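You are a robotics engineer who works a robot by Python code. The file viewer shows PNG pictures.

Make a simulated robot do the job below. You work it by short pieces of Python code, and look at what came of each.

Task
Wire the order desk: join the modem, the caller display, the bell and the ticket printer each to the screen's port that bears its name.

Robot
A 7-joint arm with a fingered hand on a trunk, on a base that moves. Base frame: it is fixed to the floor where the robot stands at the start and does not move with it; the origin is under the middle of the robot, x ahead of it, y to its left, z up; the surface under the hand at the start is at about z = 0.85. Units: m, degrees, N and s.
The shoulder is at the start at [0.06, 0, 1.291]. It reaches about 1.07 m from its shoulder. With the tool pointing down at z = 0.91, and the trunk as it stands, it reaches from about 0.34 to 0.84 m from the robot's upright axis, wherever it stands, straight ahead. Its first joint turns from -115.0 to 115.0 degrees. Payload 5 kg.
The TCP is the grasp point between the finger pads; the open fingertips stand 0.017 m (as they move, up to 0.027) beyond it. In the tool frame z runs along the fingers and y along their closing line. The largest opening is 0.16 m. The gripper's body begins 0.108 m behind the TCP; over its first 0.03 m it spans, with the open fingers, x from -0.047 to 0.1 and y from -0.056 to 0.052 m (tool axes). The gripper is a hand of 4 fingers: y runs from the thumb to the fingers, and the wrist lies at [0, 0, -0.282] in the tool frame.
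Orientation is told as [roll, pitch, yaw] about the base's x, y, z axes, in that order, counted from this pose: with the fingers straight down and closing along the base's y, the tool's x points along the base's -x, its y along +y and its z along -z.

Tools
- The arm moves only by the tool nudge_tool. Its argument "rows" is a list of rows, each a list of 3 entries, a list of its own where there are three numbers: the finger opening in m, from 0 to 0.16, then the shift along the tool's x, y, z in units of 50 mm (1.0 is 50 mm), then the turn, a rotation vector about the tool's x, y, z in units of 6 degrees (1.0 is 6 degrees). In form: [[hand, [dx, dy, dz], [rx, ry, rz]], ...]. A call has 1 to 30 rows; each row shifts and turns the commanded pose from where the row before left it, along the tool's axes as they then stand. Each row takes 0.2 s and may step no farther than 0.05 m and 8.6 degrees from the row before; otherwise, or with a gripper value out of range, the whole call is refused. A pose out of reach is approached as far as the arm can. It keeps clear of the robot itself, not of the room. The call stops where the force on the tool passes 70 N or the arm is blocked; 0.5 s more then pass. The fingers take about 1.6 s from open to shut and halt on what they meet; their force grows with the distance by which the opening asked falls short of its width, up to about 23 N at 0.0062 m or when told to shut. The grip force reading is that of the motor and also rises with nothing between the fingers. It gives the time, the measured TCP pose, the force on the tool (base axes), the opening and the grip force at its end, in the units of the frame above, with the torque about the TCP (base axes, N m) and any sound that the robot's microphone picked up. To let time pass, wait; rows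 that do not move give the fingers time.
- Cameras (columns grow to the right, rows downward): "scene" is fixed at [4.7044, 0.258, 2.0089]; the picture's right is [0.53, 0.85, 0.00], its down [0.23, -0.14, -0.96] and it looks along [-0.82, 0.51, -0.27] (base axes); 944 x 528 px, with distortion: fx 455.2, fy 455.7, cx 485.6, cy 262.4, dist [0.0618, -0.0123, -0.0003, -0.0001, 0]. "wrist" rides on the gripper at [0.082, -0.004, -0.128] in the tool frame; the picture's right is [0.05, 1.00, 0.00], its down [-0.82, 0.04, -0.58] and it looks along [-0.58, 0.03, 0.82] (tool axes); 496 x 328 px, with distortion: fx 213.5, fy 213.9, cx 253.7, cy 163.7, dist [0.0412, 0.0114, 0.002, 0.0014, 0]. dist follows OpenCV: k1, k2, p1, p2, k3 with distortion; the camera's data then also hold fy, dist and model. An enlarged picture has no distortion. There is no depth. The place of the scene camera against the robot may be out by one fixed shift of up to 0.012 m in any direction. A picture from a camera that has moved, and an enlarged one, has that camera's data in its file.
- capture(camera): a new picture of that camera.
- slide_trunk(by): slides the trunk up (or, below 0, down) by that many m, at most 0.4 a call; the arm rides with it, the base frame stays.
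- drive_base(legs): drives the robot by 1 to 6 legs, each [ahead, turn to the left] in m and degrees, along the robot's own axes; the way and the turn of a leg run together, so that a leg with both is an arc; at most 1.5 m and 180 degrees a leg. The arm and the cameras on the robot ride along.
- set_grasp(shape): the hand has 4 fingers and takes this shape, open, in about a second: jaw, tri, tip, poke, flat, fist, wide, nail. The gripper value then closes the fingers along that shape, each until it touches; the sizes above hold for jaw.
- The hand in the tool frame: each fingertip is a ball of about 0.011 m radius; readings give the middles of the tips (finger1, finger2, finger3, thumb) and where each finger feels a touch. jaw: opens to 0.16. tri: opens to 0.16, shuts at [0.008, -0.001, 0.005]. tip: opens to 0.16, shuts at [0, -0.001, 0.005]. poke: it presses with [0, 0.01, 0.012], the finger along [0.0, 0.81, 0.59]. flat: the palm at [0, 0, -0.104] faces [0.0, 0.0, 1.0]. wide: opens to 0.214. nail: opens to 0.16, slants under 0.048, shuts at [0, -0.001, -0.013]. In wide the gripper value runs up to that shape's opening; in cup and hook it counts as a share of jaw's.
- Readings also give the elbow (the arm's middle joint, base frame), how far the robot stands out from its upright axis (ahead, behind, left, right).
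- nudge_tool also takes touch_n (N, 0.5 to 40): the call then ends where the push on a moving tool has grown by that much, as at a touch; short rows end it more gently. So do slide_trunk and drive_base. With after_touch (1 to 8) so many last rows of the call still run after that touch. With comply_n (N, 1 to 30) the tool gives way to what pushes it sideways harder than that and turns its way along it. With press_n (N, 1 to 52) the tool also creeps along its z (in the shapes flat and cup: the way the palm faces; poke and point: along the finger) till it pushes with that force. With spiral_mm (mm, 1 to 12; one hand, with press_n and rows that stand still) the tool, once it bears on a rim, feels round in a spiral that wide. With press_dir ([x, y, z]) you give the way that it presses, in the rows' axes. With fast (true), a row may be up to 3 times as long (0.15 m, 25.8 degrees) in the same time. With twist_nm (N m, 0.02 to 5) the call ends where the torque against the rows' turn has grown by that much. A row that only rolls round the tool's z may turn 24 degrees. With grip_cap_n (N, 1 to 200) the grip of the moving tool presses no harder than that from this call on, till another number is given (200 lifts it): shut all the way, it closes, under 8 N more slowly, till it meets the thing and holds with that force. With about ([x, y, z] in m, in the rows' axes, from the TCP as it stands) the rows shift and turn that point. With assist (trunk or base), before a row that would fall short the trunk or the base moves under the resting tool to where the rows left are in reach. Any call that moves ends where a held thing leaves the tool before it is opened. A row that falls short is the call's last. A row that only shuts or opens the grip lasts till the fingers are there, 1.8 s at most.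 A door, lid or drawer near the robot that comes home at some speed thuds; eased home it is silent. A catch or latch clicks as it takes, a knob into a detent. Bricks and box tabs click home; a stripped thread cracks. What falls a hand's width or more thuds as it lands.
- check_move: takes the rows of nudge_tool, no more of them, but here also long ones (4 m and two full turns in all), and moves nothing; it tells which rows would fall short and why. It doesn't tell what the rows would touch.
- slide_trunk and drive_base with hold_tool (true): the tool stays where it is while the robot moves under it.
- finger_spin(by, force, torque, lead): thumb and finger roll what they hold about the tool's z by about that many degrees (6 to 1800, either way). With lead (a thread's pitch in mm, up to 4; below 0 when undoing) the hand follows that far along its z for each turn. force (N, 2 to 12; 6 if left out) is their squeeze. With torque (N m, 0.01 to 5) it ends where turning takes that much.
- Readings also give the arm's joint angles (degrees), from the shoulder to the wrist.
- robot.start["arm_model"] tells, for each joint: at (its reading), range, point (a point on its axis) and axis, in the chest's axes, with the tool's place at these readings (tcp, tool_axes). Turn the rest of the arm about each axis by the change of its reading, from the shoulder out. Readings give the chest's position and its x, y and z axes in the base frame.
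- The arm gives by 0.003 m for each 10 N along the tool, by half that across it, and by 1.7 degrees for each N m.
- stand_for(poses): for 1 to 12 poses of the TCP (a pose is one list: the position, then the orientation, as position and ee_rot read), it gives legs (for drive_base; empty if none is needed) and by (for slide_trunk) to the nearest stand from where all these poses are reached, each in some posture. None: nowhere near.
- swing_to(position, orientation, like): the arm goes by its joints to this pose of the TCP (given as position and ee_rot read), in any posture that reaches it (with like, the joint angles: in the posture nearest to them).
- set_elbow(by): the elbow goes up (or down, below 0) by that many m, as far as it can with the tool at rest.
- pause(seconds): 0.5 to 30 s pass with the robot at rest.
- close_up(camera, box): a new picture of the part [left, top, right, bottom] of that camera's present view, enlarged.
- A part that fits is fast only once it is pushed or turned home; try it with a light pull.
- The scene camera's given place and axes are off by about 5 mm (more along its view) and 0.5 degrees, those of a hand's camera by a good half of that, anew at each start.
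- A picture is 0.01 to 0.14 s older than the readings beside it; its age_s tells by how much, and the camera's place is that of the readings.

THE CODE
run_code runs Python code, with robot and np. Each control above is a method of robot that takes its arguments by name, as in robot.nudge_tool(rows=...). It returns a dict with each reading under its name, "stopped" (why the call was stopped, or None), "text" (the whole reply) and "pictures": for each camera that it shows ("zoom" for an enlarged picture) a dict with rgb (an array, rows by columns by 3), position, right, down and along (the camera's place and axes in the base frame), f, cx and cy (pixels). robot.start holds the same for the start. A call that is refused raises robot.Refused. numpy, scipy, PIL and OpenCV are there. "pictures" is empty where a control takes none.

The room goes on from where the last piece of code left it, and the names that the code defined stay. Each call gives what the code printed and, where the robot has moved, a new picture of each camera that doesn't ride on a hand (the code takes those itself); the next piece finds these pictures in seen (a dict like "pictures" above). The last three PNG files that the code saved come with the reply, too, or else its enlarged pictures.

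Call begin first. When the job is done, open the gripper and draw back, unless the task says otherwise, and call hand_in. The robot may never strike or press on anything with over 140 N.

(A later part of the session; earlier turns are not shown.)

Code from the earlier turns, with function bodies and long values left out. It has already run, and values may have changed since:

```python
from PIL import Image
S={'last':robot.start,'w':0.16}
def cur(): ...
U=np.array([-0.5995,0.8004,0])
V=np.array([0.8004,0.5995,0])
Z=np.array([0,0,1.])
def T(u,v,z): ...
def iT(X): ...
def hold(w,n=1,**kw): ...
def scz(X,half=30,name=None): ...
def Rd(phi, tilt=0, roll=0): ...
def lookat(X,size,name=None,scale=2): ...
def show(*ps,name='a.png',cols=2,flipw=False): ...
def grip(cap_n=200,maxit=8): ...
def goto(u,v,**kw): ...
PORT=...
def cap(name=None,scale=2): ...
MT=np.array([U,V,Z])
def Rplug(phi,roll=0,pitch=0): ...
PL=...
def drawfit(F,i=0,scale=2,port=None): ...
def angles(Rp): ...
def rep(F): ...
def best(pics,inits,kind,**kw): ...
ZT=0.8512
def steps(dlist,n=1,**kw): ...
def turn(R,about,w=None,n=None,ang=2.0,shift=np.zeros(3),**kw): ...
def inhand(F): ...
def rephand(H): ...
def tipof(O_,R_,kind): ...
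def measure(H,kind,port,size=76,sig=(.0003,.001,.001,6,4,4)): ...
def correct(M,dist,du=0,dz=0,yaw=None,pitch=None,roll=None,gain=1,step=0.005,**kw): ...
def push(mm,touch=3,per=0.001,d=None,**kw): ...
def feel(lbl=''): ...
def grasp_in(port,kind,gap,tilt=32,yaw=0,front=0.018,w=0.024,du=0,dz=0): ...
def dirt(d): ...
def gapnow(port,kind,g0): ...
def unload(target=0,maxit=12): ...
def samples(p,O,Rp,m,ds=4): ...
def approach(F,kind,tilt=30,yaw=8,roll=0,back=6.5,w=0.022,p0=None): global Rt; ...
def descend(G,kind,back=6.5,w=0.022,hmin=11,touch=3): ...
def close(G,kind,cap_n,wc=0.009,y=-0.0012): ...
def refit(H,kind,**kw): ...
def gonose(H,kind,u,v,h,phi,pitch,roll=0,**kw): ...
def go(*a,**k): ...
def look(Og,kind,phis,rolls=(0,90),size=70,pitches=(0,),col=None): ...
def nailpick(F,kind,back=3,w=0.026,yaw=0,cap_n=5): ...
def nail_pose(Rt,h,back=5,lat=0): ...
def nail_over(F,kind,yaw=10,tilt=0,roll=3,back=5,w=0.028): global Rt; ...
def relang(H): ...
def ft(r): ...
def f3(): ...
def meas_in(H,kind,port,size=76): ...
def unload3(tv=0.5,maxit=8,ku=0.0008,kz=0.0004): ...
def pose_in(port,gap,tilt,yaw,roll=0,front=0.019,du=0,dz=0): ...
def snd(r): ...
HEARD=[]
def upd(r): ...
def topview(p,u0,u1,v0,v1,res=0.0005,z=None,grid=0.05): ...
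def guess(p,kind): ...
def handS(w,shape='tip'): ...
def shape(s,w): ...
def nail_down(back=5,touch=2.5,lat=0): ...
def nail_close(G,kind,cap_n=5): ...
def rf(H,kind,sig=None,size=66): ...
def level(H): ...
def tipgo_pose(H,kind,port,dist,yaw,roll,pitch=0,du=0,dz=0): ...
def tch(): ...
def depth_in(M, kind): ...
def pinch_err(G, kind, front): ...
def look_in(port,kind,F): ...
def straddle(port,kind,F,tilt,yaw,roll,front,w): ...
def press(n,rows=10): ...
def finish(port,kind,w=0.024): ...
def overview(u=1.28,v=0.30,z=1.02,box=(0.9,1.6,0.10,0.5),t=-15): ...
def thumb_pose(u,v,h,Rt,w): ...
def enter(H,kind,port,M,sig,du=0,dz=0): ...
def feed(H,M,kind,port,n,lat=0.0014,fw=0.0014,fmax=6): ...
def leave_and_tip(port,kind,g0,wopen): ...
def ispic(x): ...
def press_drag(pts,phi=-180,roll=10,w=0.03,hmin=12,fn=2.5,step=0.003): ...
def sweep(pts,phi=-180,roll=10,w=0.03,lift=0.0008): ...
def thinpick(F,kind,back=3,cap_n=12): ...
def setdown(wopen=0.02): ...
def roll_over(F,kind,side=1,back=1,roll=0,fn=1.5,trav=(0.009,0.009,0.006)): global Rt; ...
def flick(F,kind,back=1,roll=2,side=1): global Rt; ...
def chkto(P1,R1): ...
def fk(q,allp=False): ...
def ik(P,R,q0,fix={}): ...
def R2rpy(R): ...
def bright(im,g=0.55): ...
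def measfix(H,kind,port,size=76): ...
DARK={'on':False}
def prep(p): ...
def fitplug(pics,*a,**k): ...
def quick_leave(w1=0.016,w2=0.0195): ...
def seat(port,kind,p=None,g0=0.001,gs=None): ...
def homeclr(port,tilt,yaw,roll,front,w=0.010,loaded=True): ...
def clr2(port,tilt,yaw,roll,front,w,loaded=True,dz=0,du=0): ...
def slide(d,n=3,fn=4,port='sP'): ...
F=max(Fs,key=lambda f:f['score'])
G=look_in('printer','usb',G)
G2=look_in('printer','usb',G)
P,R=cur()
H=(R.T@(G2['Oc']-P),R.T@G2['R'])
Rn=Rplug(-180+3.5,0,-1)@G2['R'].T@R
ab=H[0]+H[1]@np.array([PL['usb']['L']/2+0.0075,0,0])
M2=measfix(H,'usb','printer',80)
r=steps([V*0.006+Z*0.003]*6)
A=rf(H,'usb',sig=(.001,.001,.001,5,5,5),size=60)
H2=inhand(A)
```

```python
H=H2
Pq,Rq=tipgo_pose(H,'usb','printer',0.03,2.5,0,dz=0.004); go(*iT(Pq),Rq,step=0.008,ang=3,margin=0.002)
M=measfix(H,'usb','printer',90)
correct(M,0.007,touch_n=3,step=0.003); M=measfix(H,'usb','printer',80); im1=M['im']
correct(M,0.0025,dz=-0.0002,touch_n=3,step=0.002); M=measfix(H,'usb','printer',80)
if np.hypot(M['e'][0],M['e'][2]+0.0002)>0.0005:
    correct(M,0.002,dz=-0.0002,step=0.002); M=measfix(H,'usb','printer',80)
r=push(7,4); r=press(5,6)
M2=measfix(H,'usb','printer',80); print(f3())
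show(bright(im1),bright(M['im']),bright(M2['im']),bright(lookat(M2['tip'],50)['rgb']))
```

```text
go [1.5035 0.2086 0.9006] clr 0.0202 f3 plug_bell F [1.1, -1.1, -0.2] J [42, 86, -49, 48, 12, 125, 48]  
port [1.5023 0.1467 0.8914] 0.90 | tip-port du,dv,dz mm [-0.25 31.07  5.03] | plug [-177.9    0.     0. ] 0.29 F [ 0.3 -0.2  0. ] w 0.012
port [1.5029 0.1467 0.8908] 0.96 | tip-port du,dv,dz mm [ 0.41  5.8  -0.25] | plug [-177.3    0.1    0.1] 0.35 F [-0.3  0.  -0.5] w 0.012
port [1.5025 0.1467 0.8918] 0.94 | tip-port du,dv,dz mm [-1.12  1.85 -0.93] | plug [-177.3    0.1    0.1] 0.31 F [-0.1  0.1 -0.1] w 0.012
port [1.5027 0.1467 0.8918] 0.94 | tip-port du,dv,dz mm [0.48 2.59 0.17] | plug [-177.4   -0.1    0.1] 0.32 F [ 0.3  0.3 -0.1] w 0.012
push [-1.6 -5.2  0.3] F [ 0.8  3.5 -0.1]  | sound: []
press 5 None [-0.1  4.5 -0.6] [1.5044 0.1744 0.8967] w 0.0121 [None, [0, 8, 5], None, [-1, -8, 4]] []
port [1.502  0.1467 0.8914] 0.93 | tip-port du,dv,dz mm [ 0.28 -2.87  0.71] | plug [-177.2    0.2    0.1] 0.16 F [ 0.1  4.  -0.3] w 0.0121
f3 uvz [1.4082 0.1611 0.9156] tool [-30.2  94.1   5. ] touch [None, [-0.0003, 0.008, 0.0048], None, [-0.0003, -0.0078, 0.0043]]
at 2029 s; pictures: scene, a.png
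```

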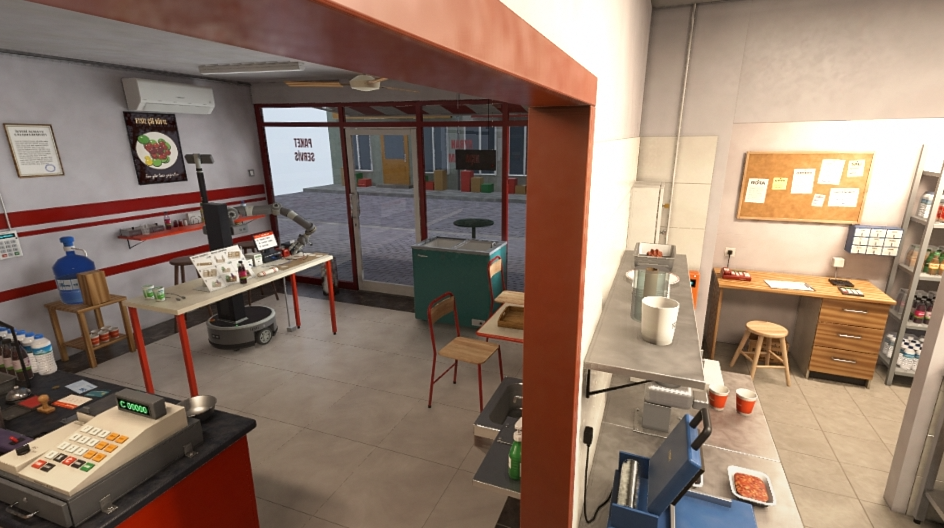

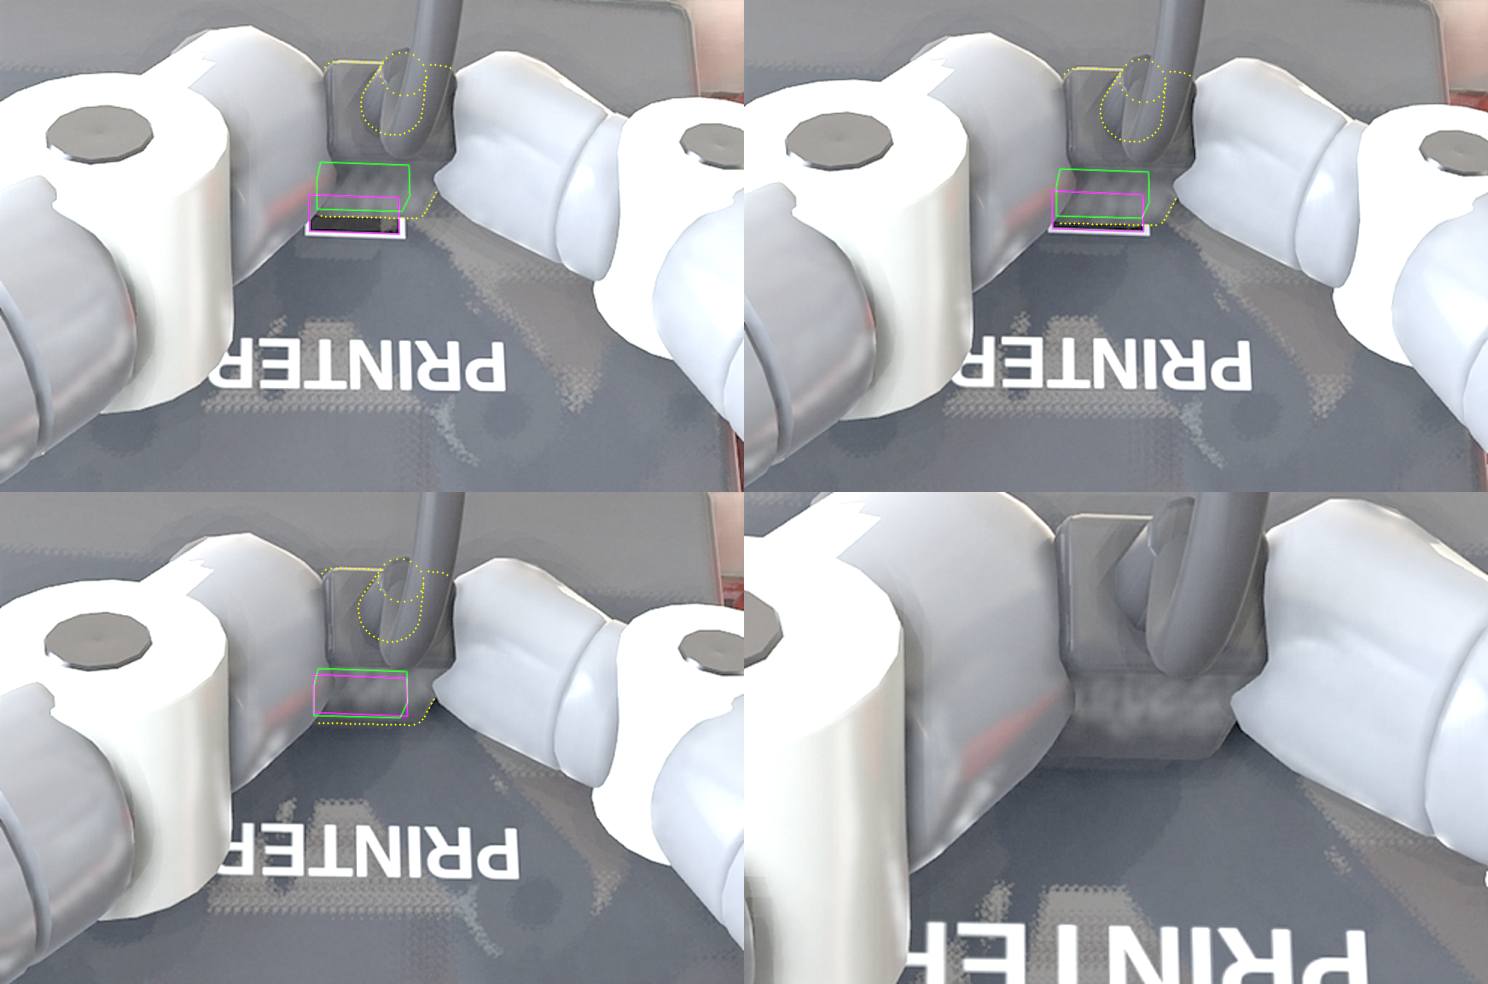

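```python
M2=slide(-Z*0.001-U*0.0003,fn=5,port='printer')
r=press(9,6); M2=measfix(H,'usb','printer',80)
r=press(13,6); M2=measfix(H,'usb','printer',80); print(f3(),np.round(S['last']['ft_torque'],2))
show(bright(M2['im']),bright(lookat(M2['tip'],50)['rgb']))
```

```text
port [1.5029 0.1467 0.8908] 0.96 | tip-port du,dv,dz mm [ 0.03 -4.11 -0.47] | plug [-177.3    0.1    0.1] 0.24 F [0.2 4.5 0.2] w 0.0124
press 9 None [1.9 7.6 1.2] [1.5042 0.1718 0.8954] w 0.0125 [None, [0, 8, 5], None, [-1, -8, 4]] []
port [1.5025 0.1467 0.8917] 0.94 | tip-port du,dv,dz mm [-0.36 -5.07 -0.44] | plug [-177.3    0.2    0.1] 0.24 F [1.4 8.3 0.7] w 0.0125
press 13 None [ 1.4 10.6  0.5] [1.5035 0.1696 0.8967] w 0.0127 [None, [1, 8, 5], [-38, 93, 10], [-1, -8, 5]] []
port [1.5018 0.1467 0.8913] 0.92 | tip-port du,dv,dz mm [-0.38 -7.73 -0.17] | plug [-177.1    0.3    0.2] 0.19 F [ 0.9 10.4  0.1] w 0.0127
f3 uvz [1.4082 0.1572 0.9172] tool [-30.5  93.4   3.1] touch [None, [-0.0001, 0.0083, 0.0053], [-0.0376, 0.093, 0.0102], [-0.0001, -0.0083, 0.0043]] [0.   0.   0.08]
at 2035 s; pictures: scene, a.png
```

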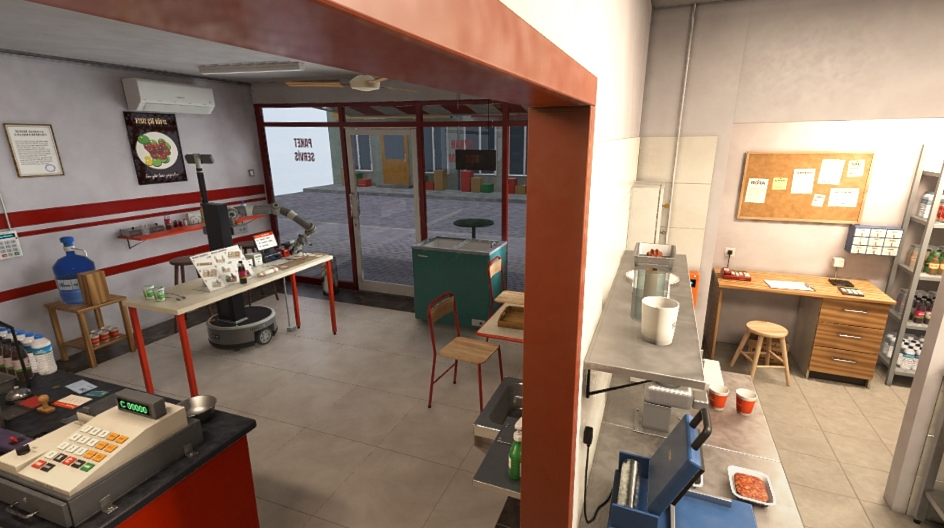

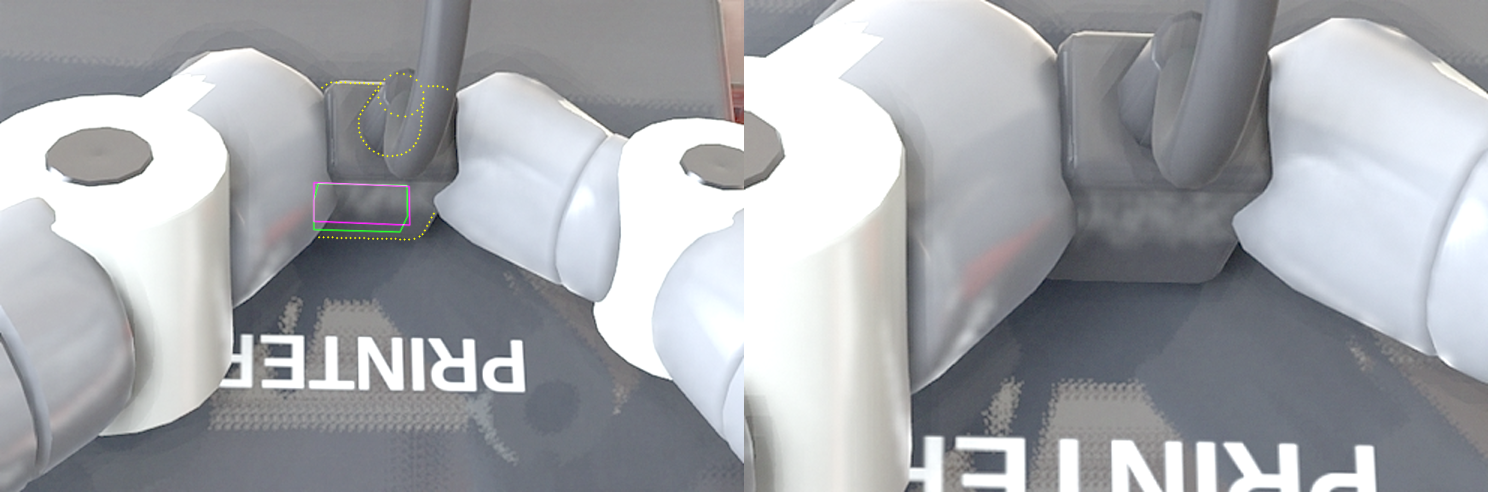

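```python
unload3(1.0)
r=hold(0.0185,5); print(ft(r),tch(),np.round(MT@r['contact_force'],1))
upd(robot.pause(seconds=1.0))
DARK.update(on=True,port='printer')
P,R=cur(); Fq=dict(Oc=P+R@H[0],R=R@H[1],gap=0.002)
G=look_in('printer','usb',Fq)
r=turn(Rd(-180+10,36,1),[0,-0.001,0.005],ang=1.5,shift=V*0.001,touch_n=3); print(r['stopped'],tch())
G=look_in('printer','usb',G); d=pinch_err(G,'usb',0.020); print(np.round(MT@d*1000,1)); steps([d/2]*2)
G=look_in('printer','usb',G); d=pinch_err(G,'usb',0.020); print(np.round(MT@d*1000,1))
show(bright(G['im']),cap())
```

```text
unload [1.5042 0.1711 0.8951] [0.9 1.8 0.5]
w 0.0200 g 0.0 f1 [29.7, 95.1, 4.3] f2 [0.2, 18.0, 5.1] f3 [-30.5, 93.4, 3.1] th [0.0, -20.0, 2.5] [None, None, [-38, 93, 10], None] [0.4 1.  0.1]
plug [1.5024 0.1615 0.8893] [-178.7   -2.6   -0.7] 0.49 0.95 ray -1.0 port [1.5024 0.1467 0.89  ]
None [None, None, None, [-1, -8, 3]]
plug [1.503  0.1615 0.8904] [-178.8   -2.8   -0.9] 0.48 0.94 ray -0.4 port [1.5031 0.1467 0.8911]
[-1.   0.8 -0.7]
plug [1.5023 0.1615 0.8909] [-179.9   -2.5   -1.1] 0.49 0.96 ray -0.6 port [1.5027 0.1467 0.8916]
[-0.8  0.5 -0.2]
at 2044 s; pictures: scene, a.png
```

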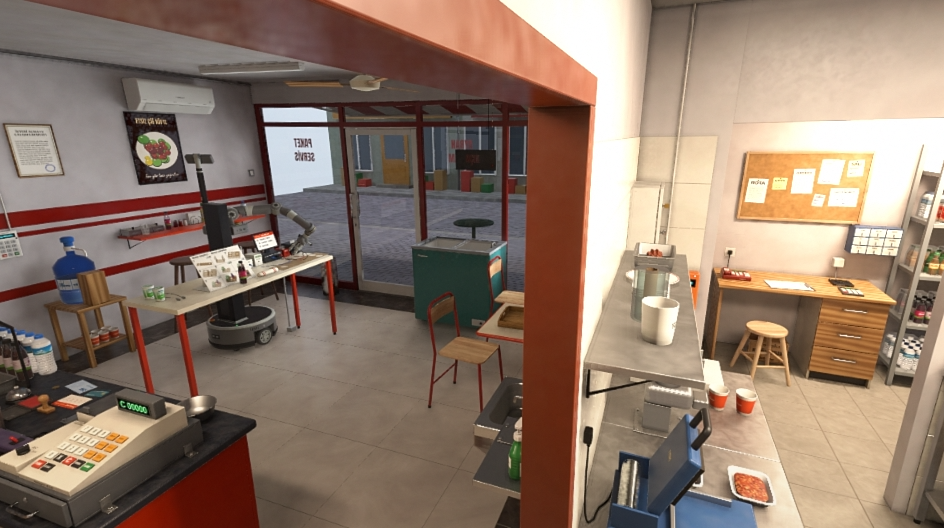

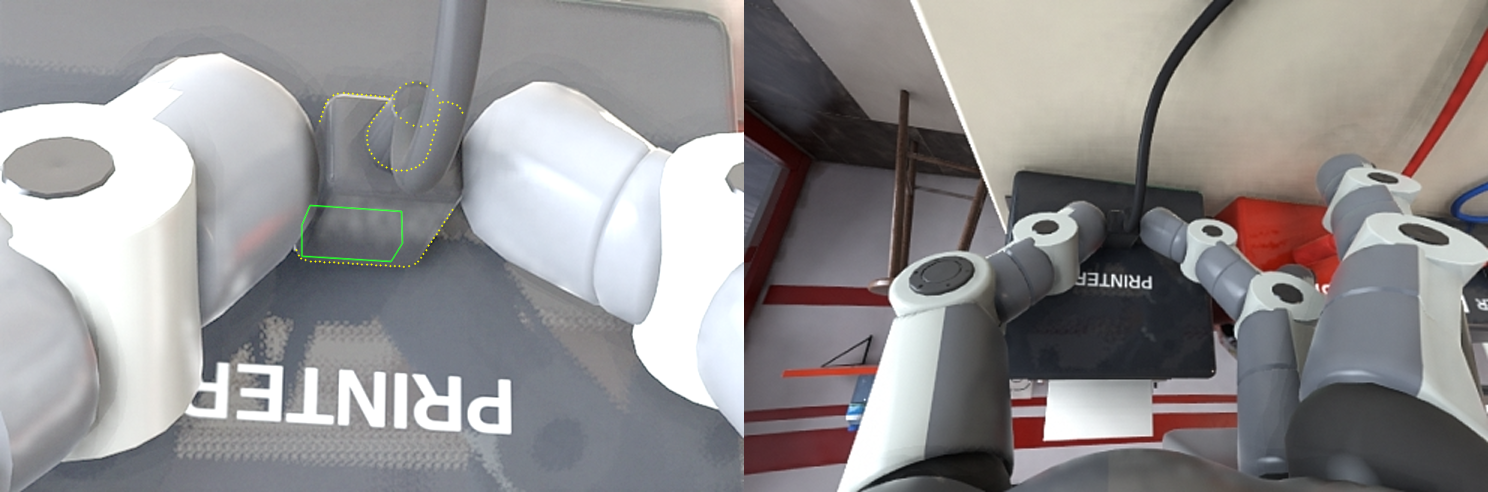

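```python
r=grip(200); unload3(0); n0=len(HEARD)
for fn in(12,17,22):
    r=press(fn,8); print(f3(),np.round(r['ft_torque'],2))
    if len(HEARD)>n0: break
show(bright(lookat(T(*PORT['printer'])+V*0.012+Z*0.006,76)['rgb']),cap())
```

```text
grip 0.0148 23.5 [[0.0299, 0.0963, 0.0038], [-0.0007, 0.0138, 0.0052], [-0.0307, 0.0953, 0.0034], [0.0002, -0.0186, 0.003]] [None, [-0.0003, 0.0061, 0.0038], None, [-0.0011, -0.0106, 0.004]]
unload [1.5035 0.1709 0.8945] [ 0.8 -0.6  0.3]
!! ['heard: snap']
press 12 None [ 0.3 13.4  0.3] [1.503  0.1674 0.8953] w 0.0153 [None, [0, 8, 4], None, [-1, -10, 4]] ['heard: snap']
f3 uvz [1.4048 0.1573 0.9123] tool [-30.7  95.3   3.4] touch [None, [0.0003, 0.0078, 0.0042], None, [-0.0007, -0.0095, 0.0043]] [ 0.03 -0.04  0.03]
at 2050 s; pictures: scene, a.png
```

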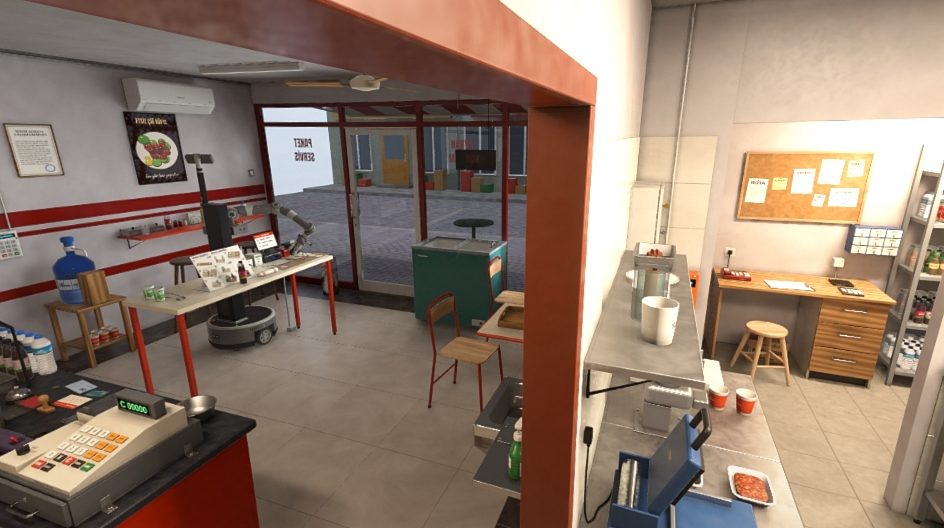

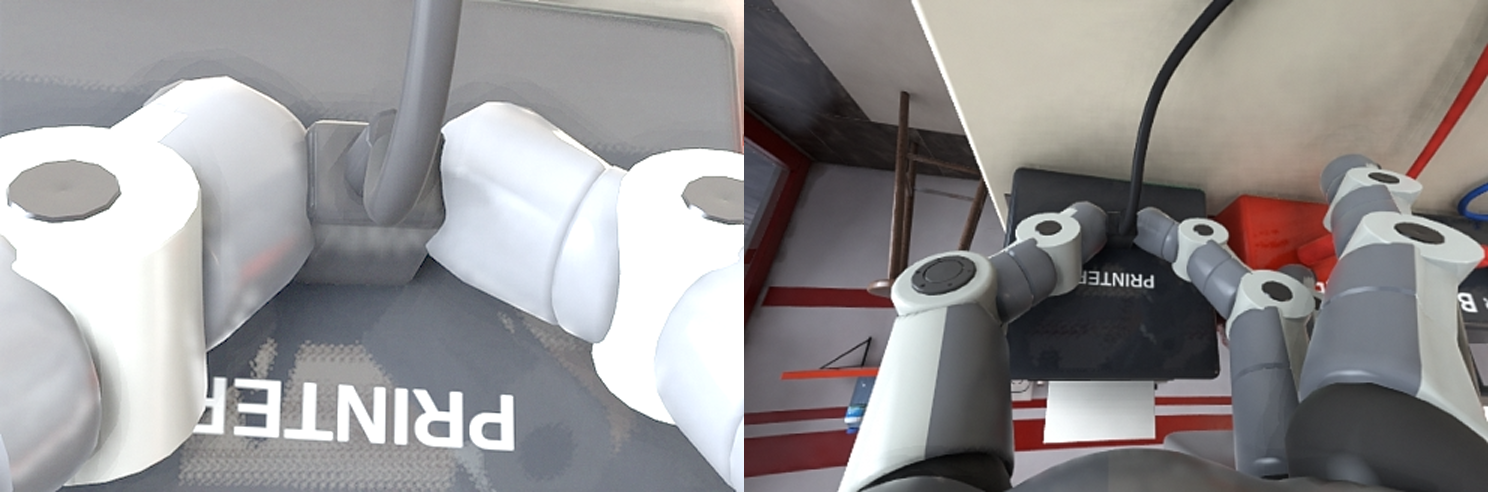

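```python
r=press(16,5)
F=finish('printer','usb',w=0.024)
a=lookat(T(*PORT['printer'])+V*0.004+Z*0.005,36)
DARK['on']=False
go(1.45,0.28,1.0,Rd(-180,-8),margin=0.003)
b=overview(1.30,0.33,1.08,box=(0.85,1.6,0.10,0.54))
show(bright(F['im']),bright(a['rgb']),b,scz(T(1.3,0.28,0.9),22))
```

```text
press 16 None [ 2.  15.2  0.9] [1.5029 0.1671 0.8957] w 0.0153 [None, [2, 8, 4], [-38, 92, 10], [-1, -9, 4]] []
unload [1.503  0.1689 0.8936] [ 0.4 -0.5  0.4]
unload [1.5033 0.1693 0.8936] [-0.2 -5.3  0.4]
pull moved mm 0.4
unload [1.5034 0.169  0.8933] [0.1 0.1 0.4]
unload [1.5034 0.169  0.8934] [-0.2 -0.   0.8]
[None, None, None, None]
[None, None, None, None] [-0.5, -0.4, -0.1]
go [1.5027 0.2085 0.9469] clr 0.0119 thumb printer F [-0.4, 1.5, 0.2] J [20, 73, -63, 89, 42, 89, 54]  
go [1.5028 0.2064 0.9295] clr 0.016 f3 bell F [0.0, 0.3, 0.6] J [7, 74, -67, 103, 61, 69, 55]  
[np.float32(0.86), np.float32(0.86), np.float32(0.86), np.float32(0.86), np.float32(0.86), np.float32(0.76), np.float32(0.76), np.float32(0.65), np.float32(0.33), np.float32(0.33), np.float32(0.32), np.float32(0.26)]
printer gap body-face mm 1.24 ray shift -4.3 [-176.8    1.7   -1.5] 0.86 0.99 port [1.503  0.1467 0.8923]
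go [1.4487 0.2797 0.9989] clr 0.0248 f3 bell F [-0.2, 0.4, 0.0] J [16, 69, -71, 98, 53, 73, 50]  
go [1.3009 0.3287 1.079 ] clr 0.1133 f3 dome F [0.6, 0.7, 0.2] J [26, 60, -75, 106, 55, 67, 33]
at 2074 s; pictures: scene, t.png, a.png
```

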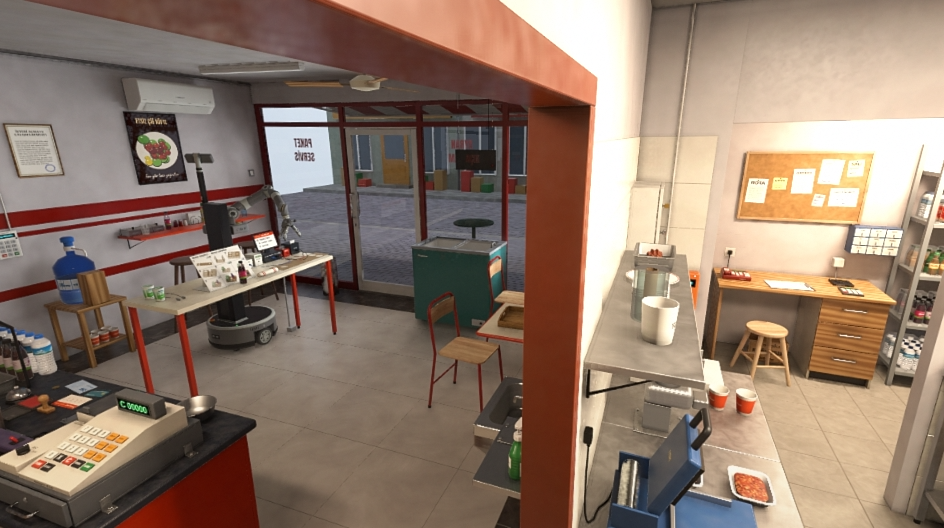

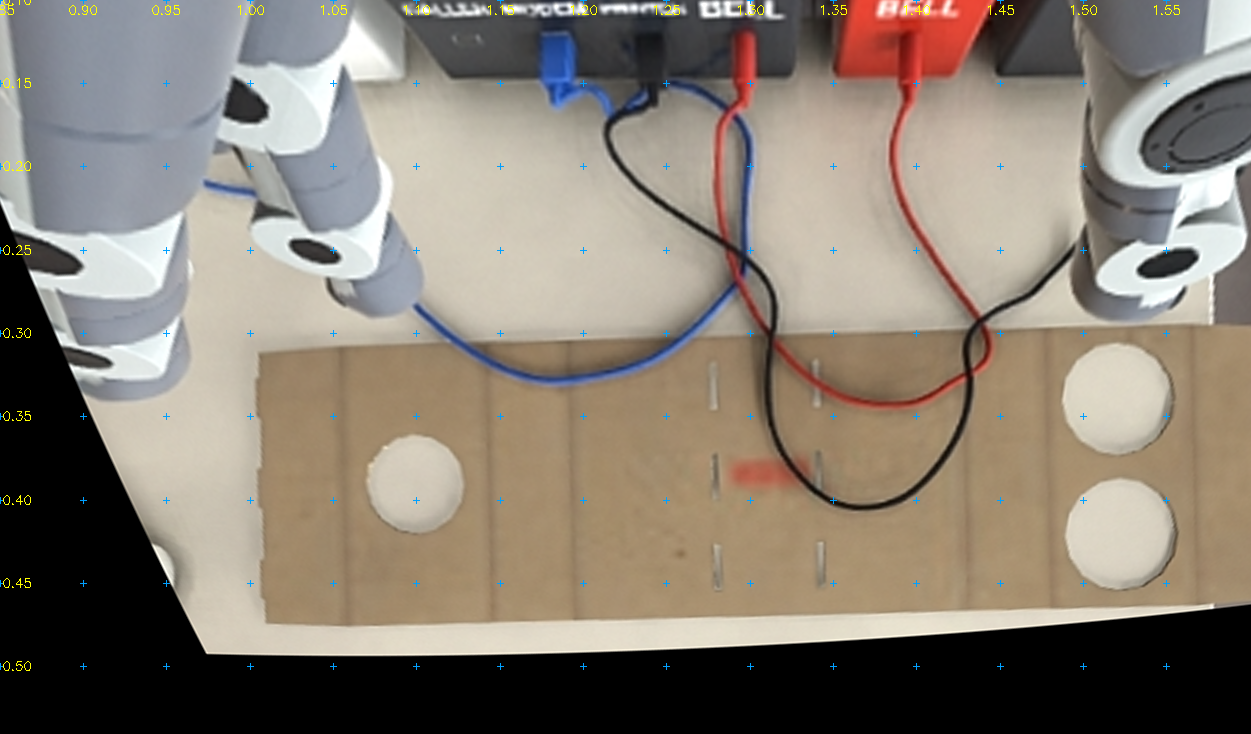

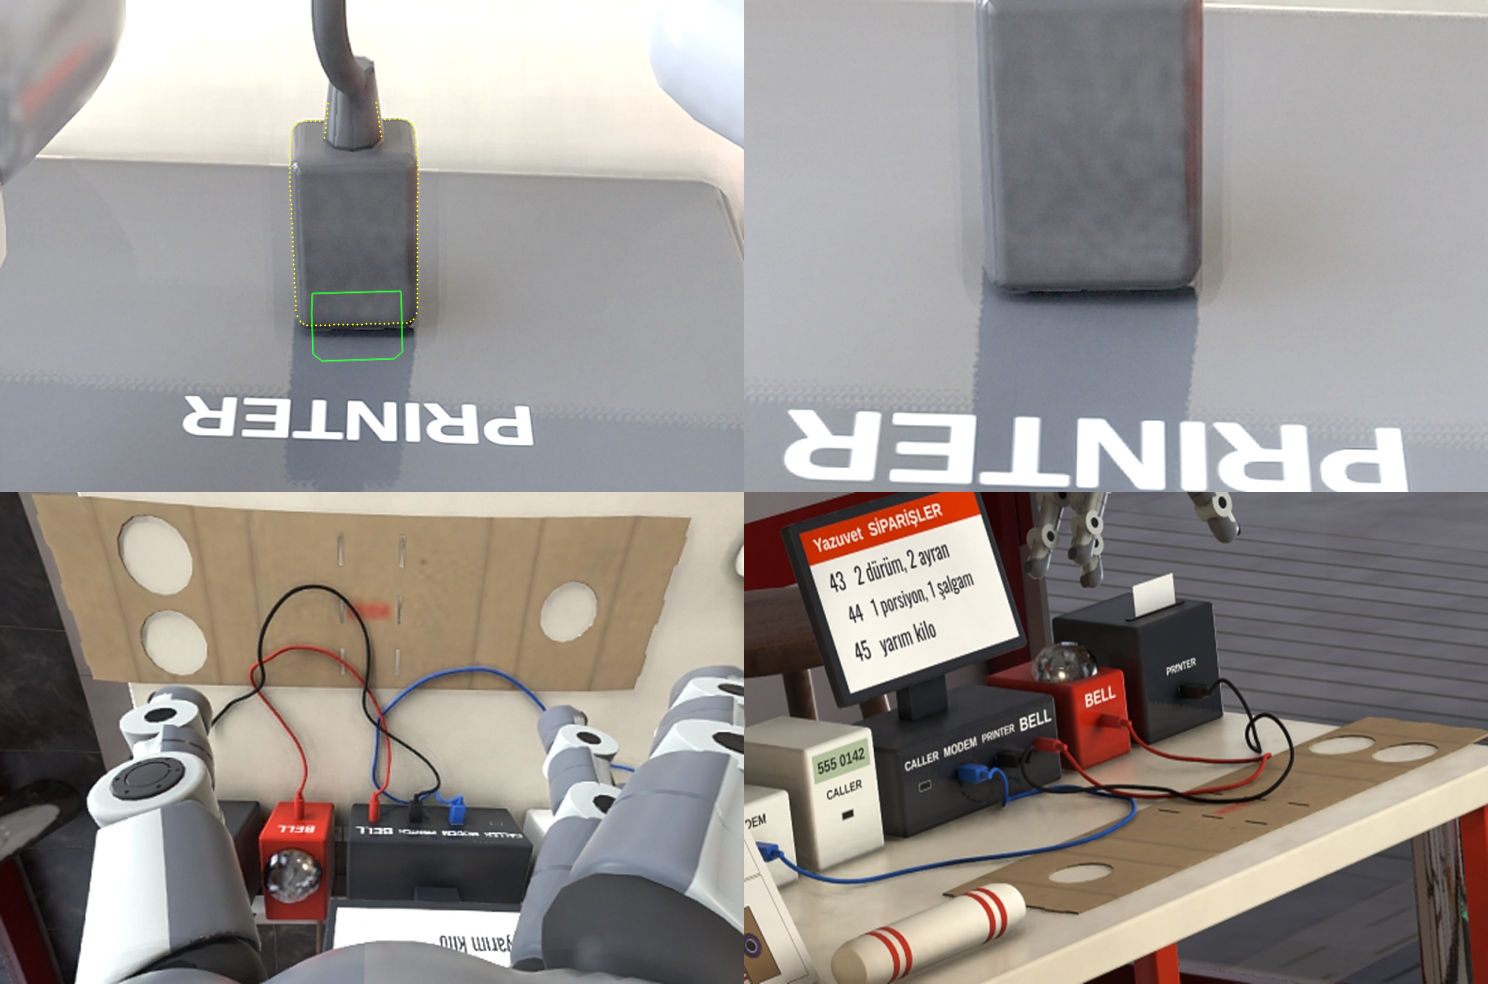

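```python
go(1.25,0.30,1.25,Rd(-180,0),w=0.05,margin=0.01)
go(1.15,0.22,1.27,margin=0.01); print(S['last']['elbow'],iT(S['last']['elbow']))
goto(0.43,-0.267)
go(0.30,0.25,1.20,Rd(-180,-10),w=0.16,margin=0.01); upd(robot.pause(seconds=0.5)); b=cap()
Image.fromarray(topview(b,0.0,0.5,0.0,0.54,res=0.0006)).save('t.png')
show(b,scz(T(0.2,0.3,0.88),16))
```

```text
go [1.2514 0.2992 1.2517] clr 0.1841 f3 scr1 F [0.6, 0.4, 0.2] J [35, 47, -80, 88, 16, 101, 32]  
go [1.1485 0.2241 1.2716] clr 0.1936 f2 scr2 F [-0.5, -0.5, -0.2] J [32, 38, -87, 101, 10, 95, 24]  
[-0.2726, 0.7503, 1.5951] [ 1.3676 -0.1014  1.5951]
legs [[-0.7, 0.0]] None
TCP uvz [0.4544 0.2153 1.2708] robot uv [ 0.4352 -0.2745] hd 126.5
go [0.3025 0.2489 1.2011] clr 0.0651 thumb sign7 F [0.2, 0.0, 0.2] J [57, 40, -76, 103, 28, 78, 10]
at 2083 s; pictures: scene, t.png, a.png
```

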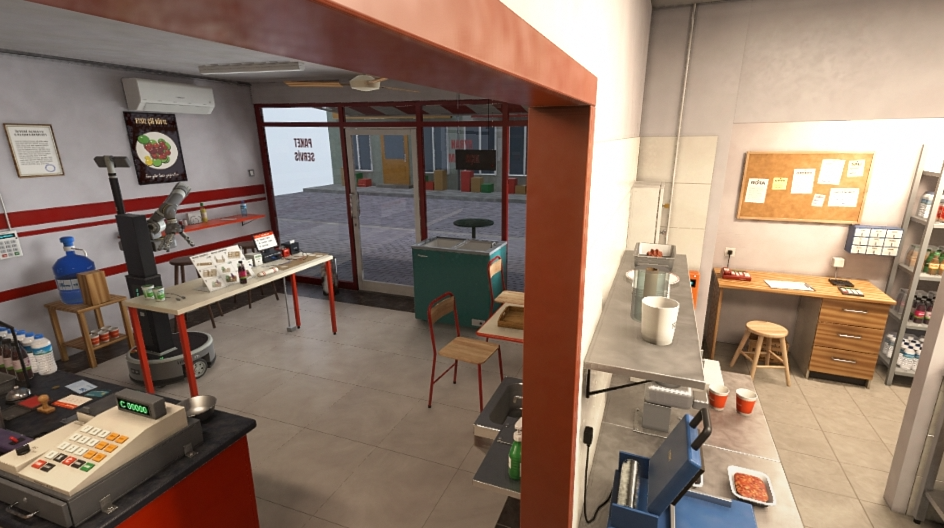

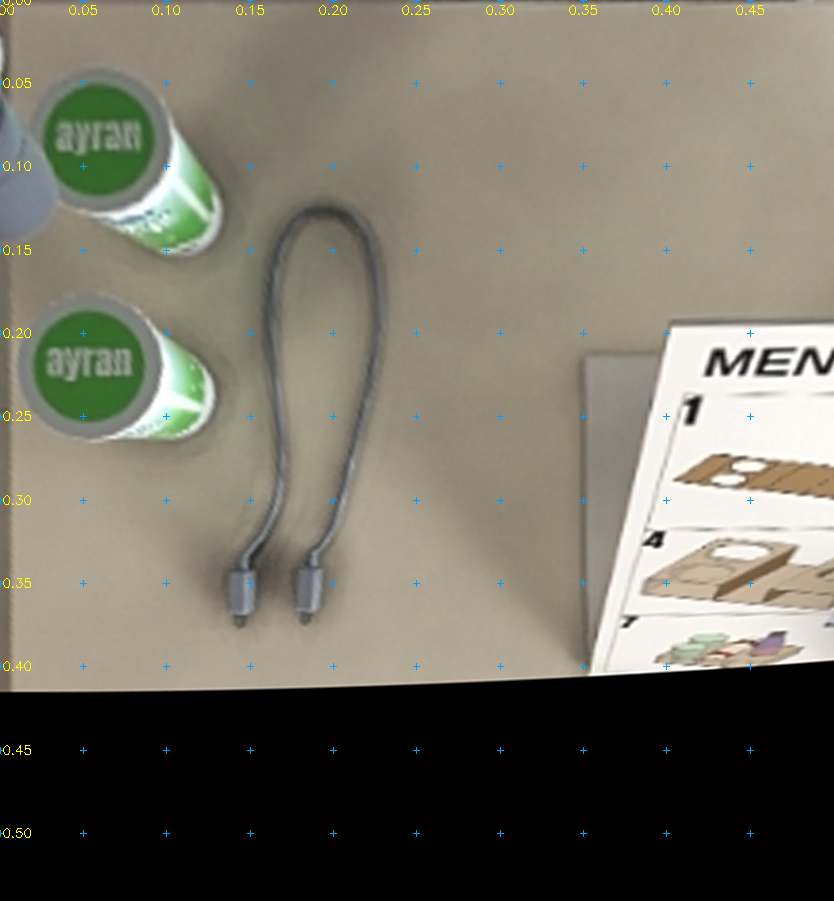

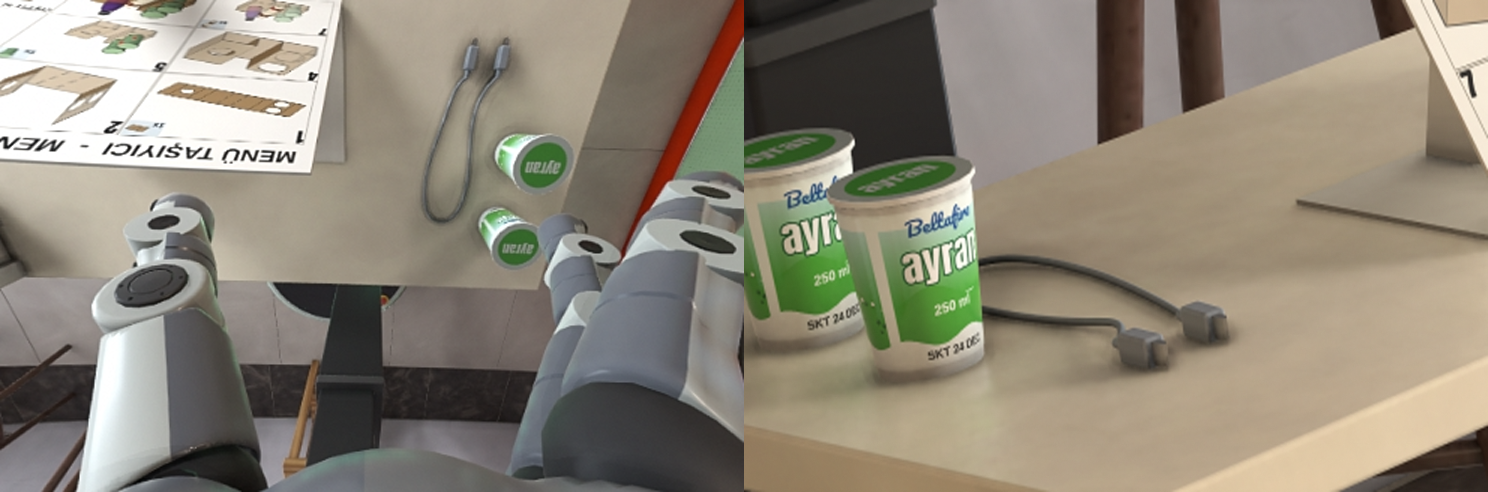

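```python
hold(0.05,4)
goto(0.36,-0.272)
go(0.21,0.34,1.15,Rd(-120,0),margin=0.01)
go(0.20,0.36,1.10,Rd(-50,0),margin=0.01)
go(0.19,0.36,1.02,Rd(-2,0),w=0.03,margin=0.01)
go(0.186,0.358,0.935,margin=0.008)
upd(robot.pause(seconds=0.5)); p=lookat(T(0.186,0.354,ZT+0.008),60)
F=best([p],[(T(0.186+du,0.354+dv_,ZT+0.008),Rplug(a,90)) for a in(-3,) for du in(-0.003,0,0.003) for dv_ in(-0.004,0,0.004)],'usb',sig=(.004,.004,.002,20,12,20)); rep(F)
show(drawfit(F),cap())
```

```text
legs [[0.0, 2.3], [-0.076, 0.0], [0.0, -1.867]] None
TCP uvz [0.2291 0.2523 1.2007] robot uv [ 0.3609 -0.2691] hd 126.7
go [0.2098 0.3393 1.1492] clr 0.0924 thumb sign7 F [0.0, 0.3, -0.7] J [79, 49, -50, 76, 12, 85, -36]  
go [0.202  0.3622 1.0997] clr 0.1065 thumb sign7 F [0.6, 0.1, 0.8] J [91, 49, -31, 73, 4, 76, -95]  
go [0.1869 0.3589 1.0214] clr 0.0224 f1 sign4 F [0.4, -0.1, -0.5] J [99, 53, -17, 74, -2, 65, -136]  
go [0.1889 0.3585 0.9356] clr 0.0215 f1 sign4 F [0.2, 0.5, -0.8] J [100, 60, -16, 73, 3, 57, -134]  
O [0.1858 0.3525 0.864 ] phi,pitch(down+),roll [-5.6 -0.2 90.5] score 0.84 sd [0.3  0.63 0.04] [0.5 0.1 1.1]
at 2096 s; pictures: scene, a.png
```

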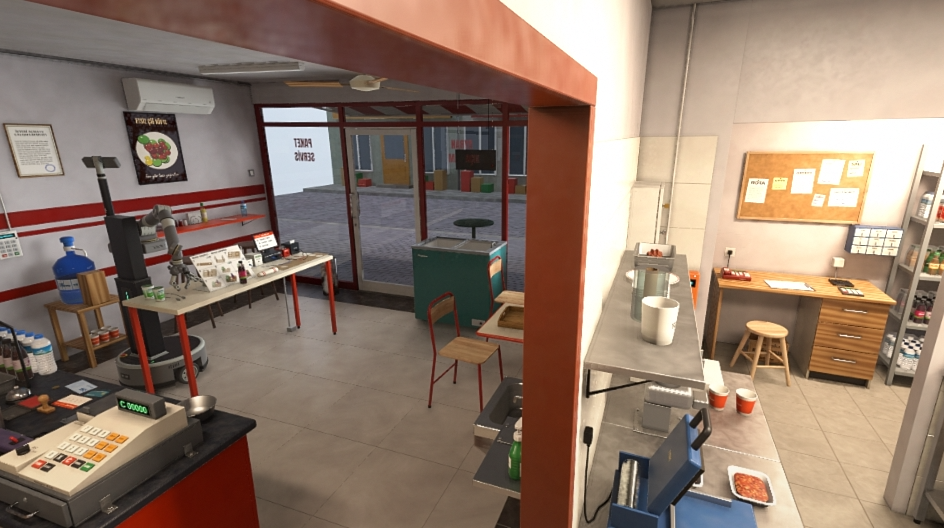

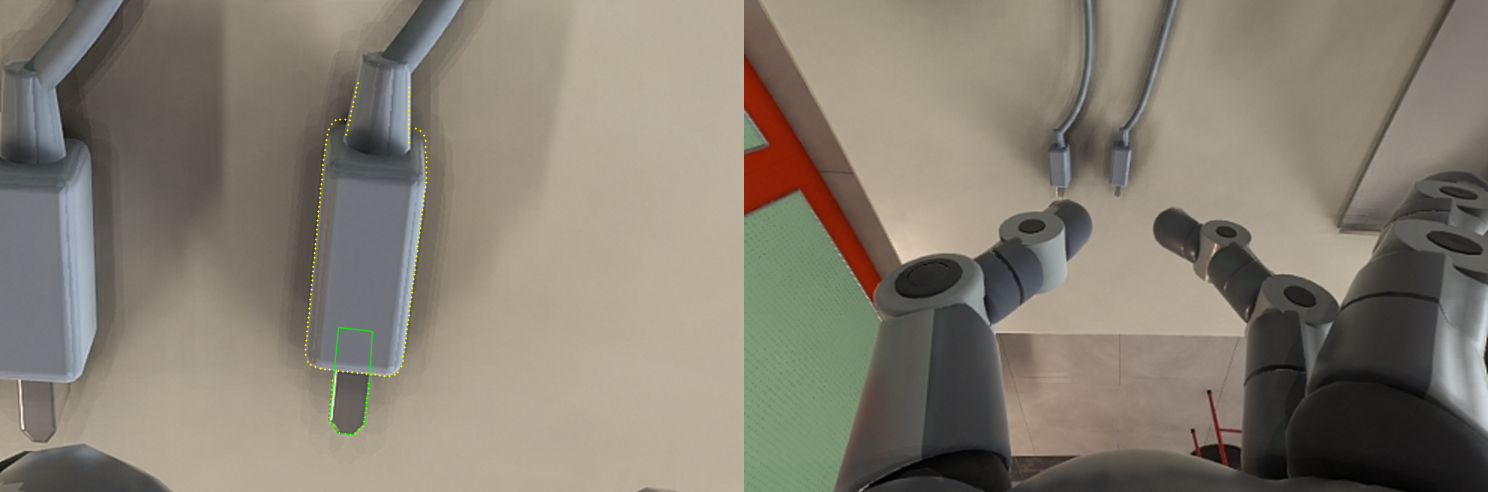

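```python
Og=F['O'].copy(); ps=[p]
go(0.186,0.375,0.915,Rd(-4,25),margin=0.006); upd(robot.pause(seconds=0.5)); ps.append(lookat(Og,60))
go(0.186,0.345,0.915,Rd(-4,-22),margin=0.006); upd(robot.pause(seconds=0.5)); ps.append(lookat(Og,60))
Fs=[fitplug(ps,Og-Z*dz+V*dz*0.4,F['R'],'usb',sig=(.004,.004,.004,10,10,10),rngs=(20,14,10,7,5,3,3,2),dims=('L','W','H','tl','th'),sp=0.001) for dz in(0,0.004)]
Fg=max(Fs,key=lambda f:f['score']); rep(Fg); print({k:round(v*1000,2) for k,v in Fg['m'].items()},np.round(Fg['sh']*1000,1))
show(*[drawfit(Fg,i) for i in range(3)])
```

```text
go [0.1847 0.3748 0.914 ] clr 0.0201 f1 sign3 F [-0.1, 0.0, 0.5] J [113, 54, 0, 95, 43, 13, -157]  
go [0.187  0.3431 0.9138] clr 0.0219 f1 sign2 F [-0.5, -0.2, 0.7] J [99, 83, -31, 36, -8, 105, -145]  
O [0.1858 0.3495 0.8712] phi,pitch(down+),roll [-5.3 -0.8 90.4] score 0.91 sd [0.72 1.21 0.57] [0.2 0.1 0.8]
{'L': np.float64(24.3), 'W': np.float64(14.18), 'H': np.float64(11.19), 'tl': np.float64(8.25), 'tw': 12.0, 'th': np.float64(3.63), 'rl': 9.0, 'r0': 3.65, 'r1': 2.55, 'rb': 1.7, 'tp': 2.1, 'ti': 1.1} [[-0.1  0.1  1.6]
 [-2.2 -1.3 -2.3]
 [ 2.   1.1  1.4]]
at 2101 s; pictures: scene, a.png
```

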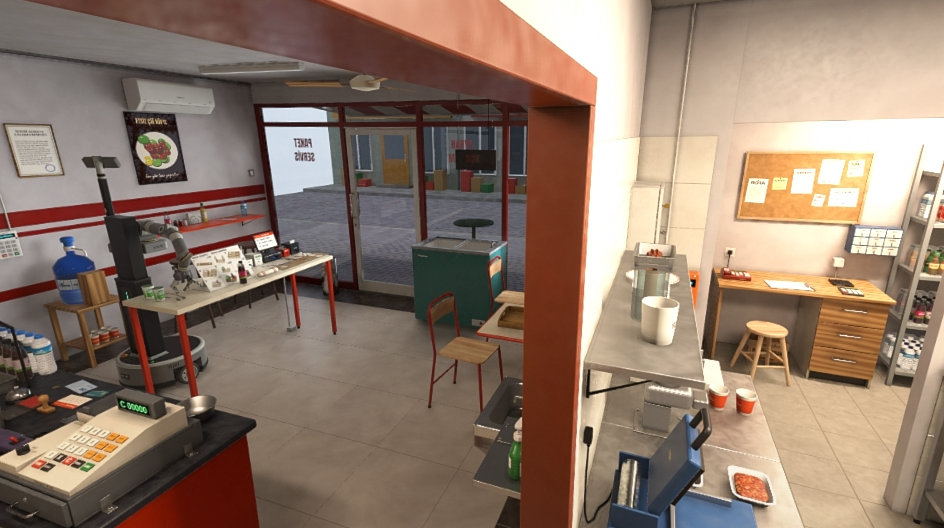

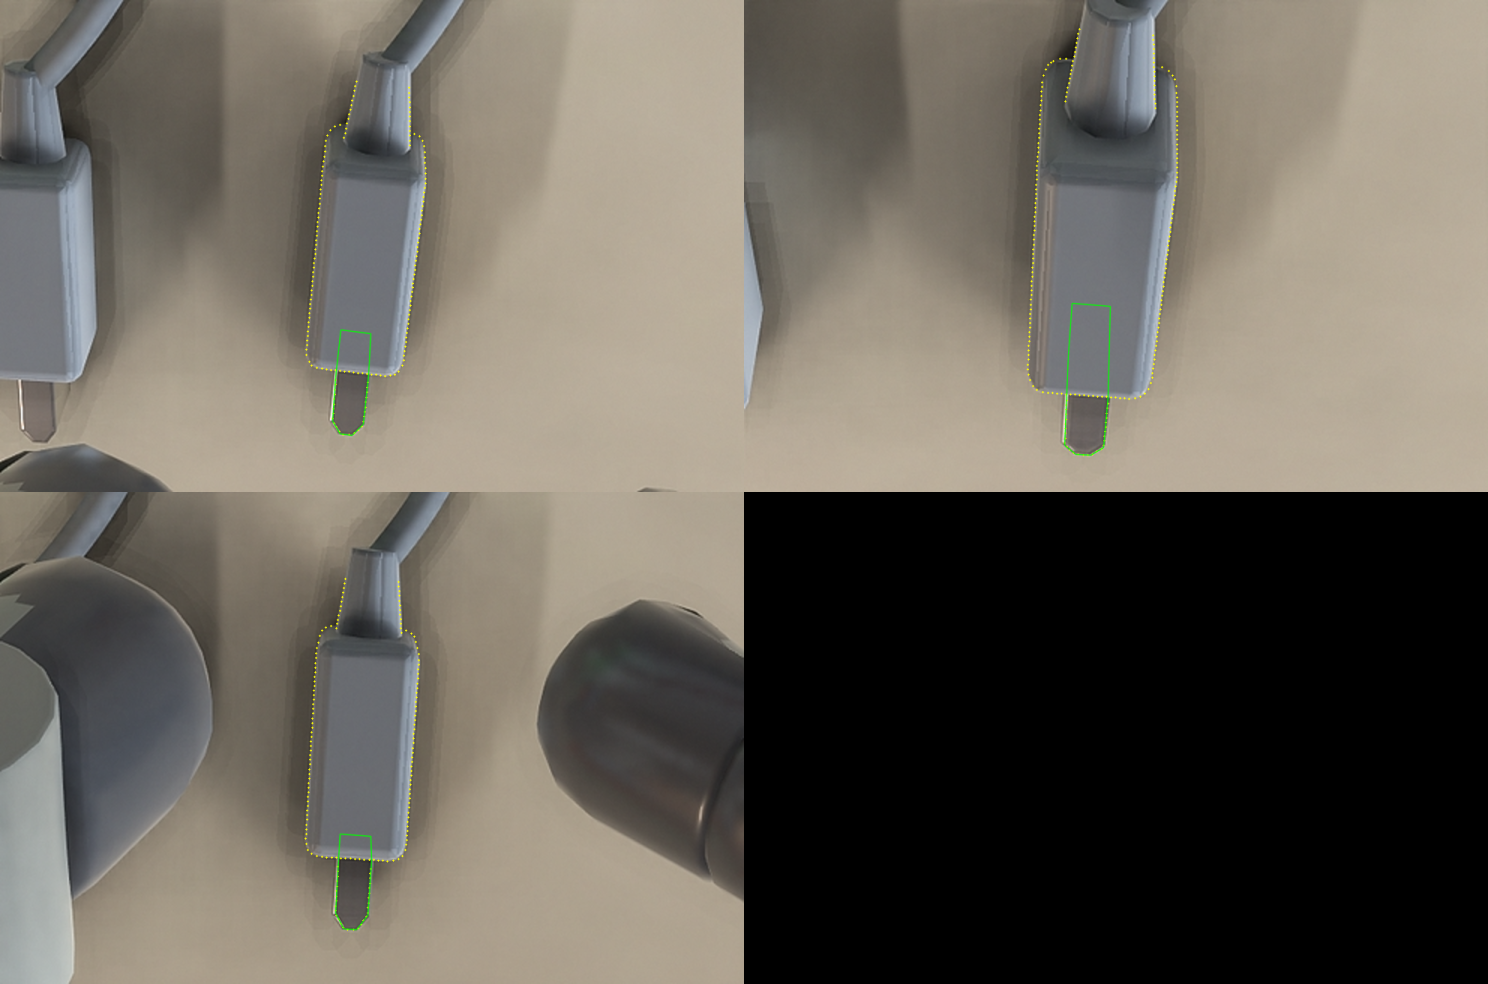

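```python
PL['grey']=dict(PL['usb']); PL['grey'].update(r0=0.0041,r1=0.0029,H=0.012,L=0.026)
O0_=T(0.1858,0.3548,ZT+0.008)
for it in range(2):
    Fg=fitplug(ps,O0_,F['R'],'grey',sig=(.004,.0002,.004,10,10,10),rngs=(14,10,7,5,3,3,2),dims=('L','W','H','tl','th','r0','r1','rb'),sp=0.001)
    rep(Fg); print({k:round(float(v)*1000,2) for k,v in Fg['m'].items()},np.round(Fg['sh']*1000,1)); PL['grey']=dict(Fg['m']); O0_=Fg['O'].copy(); O0_[2]=ZT+0.008
show(*[drawfit(Fg,i) for i in range(3)])
```

```text
O [0.1856 0.3546 0.8592] phi,pitch(down+),roll [-5.3 -0.7 90.5] score 0.92 sd [0.62 0.2  0.57] [0.2 0.1 0.8]
{'L': 26.11, 'W': 15.39, 'H': 12.04, 'tl': 8.88, 'tw': 12.0, 'th': 3.86, 'rl': 9.0, 'r0': 4.0, 'r1': 2.91, 'rb': 2.15, 'tp': 2.1, 'ti': 1.1} [[ 0.   0.2  0.1]
 [-0.   0.1  0.4]
 [-0.  -0.2 -0.3]]
O [0.1856 0.3546 0.8592] phi,pitch(down+),roll [-5.3 -0.7 90.5] score 0.92 sd [0.62 0.2  0.57] [0.2 0.1 0.8]
{'L': 26.15, 'W': 15.31, 'H': 12.04, 'tl': 8.86, 'tw': 12.0, 'th': 3.86, 'rl': 9.0, 'r0': 3.99, 'r1': 2.91, 'rb': 2.16, 'tp': 2.1, 'ti': 1.1} [[ 0.   0.2  0.1]
 [-0.   0.1  0.4]
 [ 0.  -0.2 -0.3]]
at 2101 s; pictures: a.png
```

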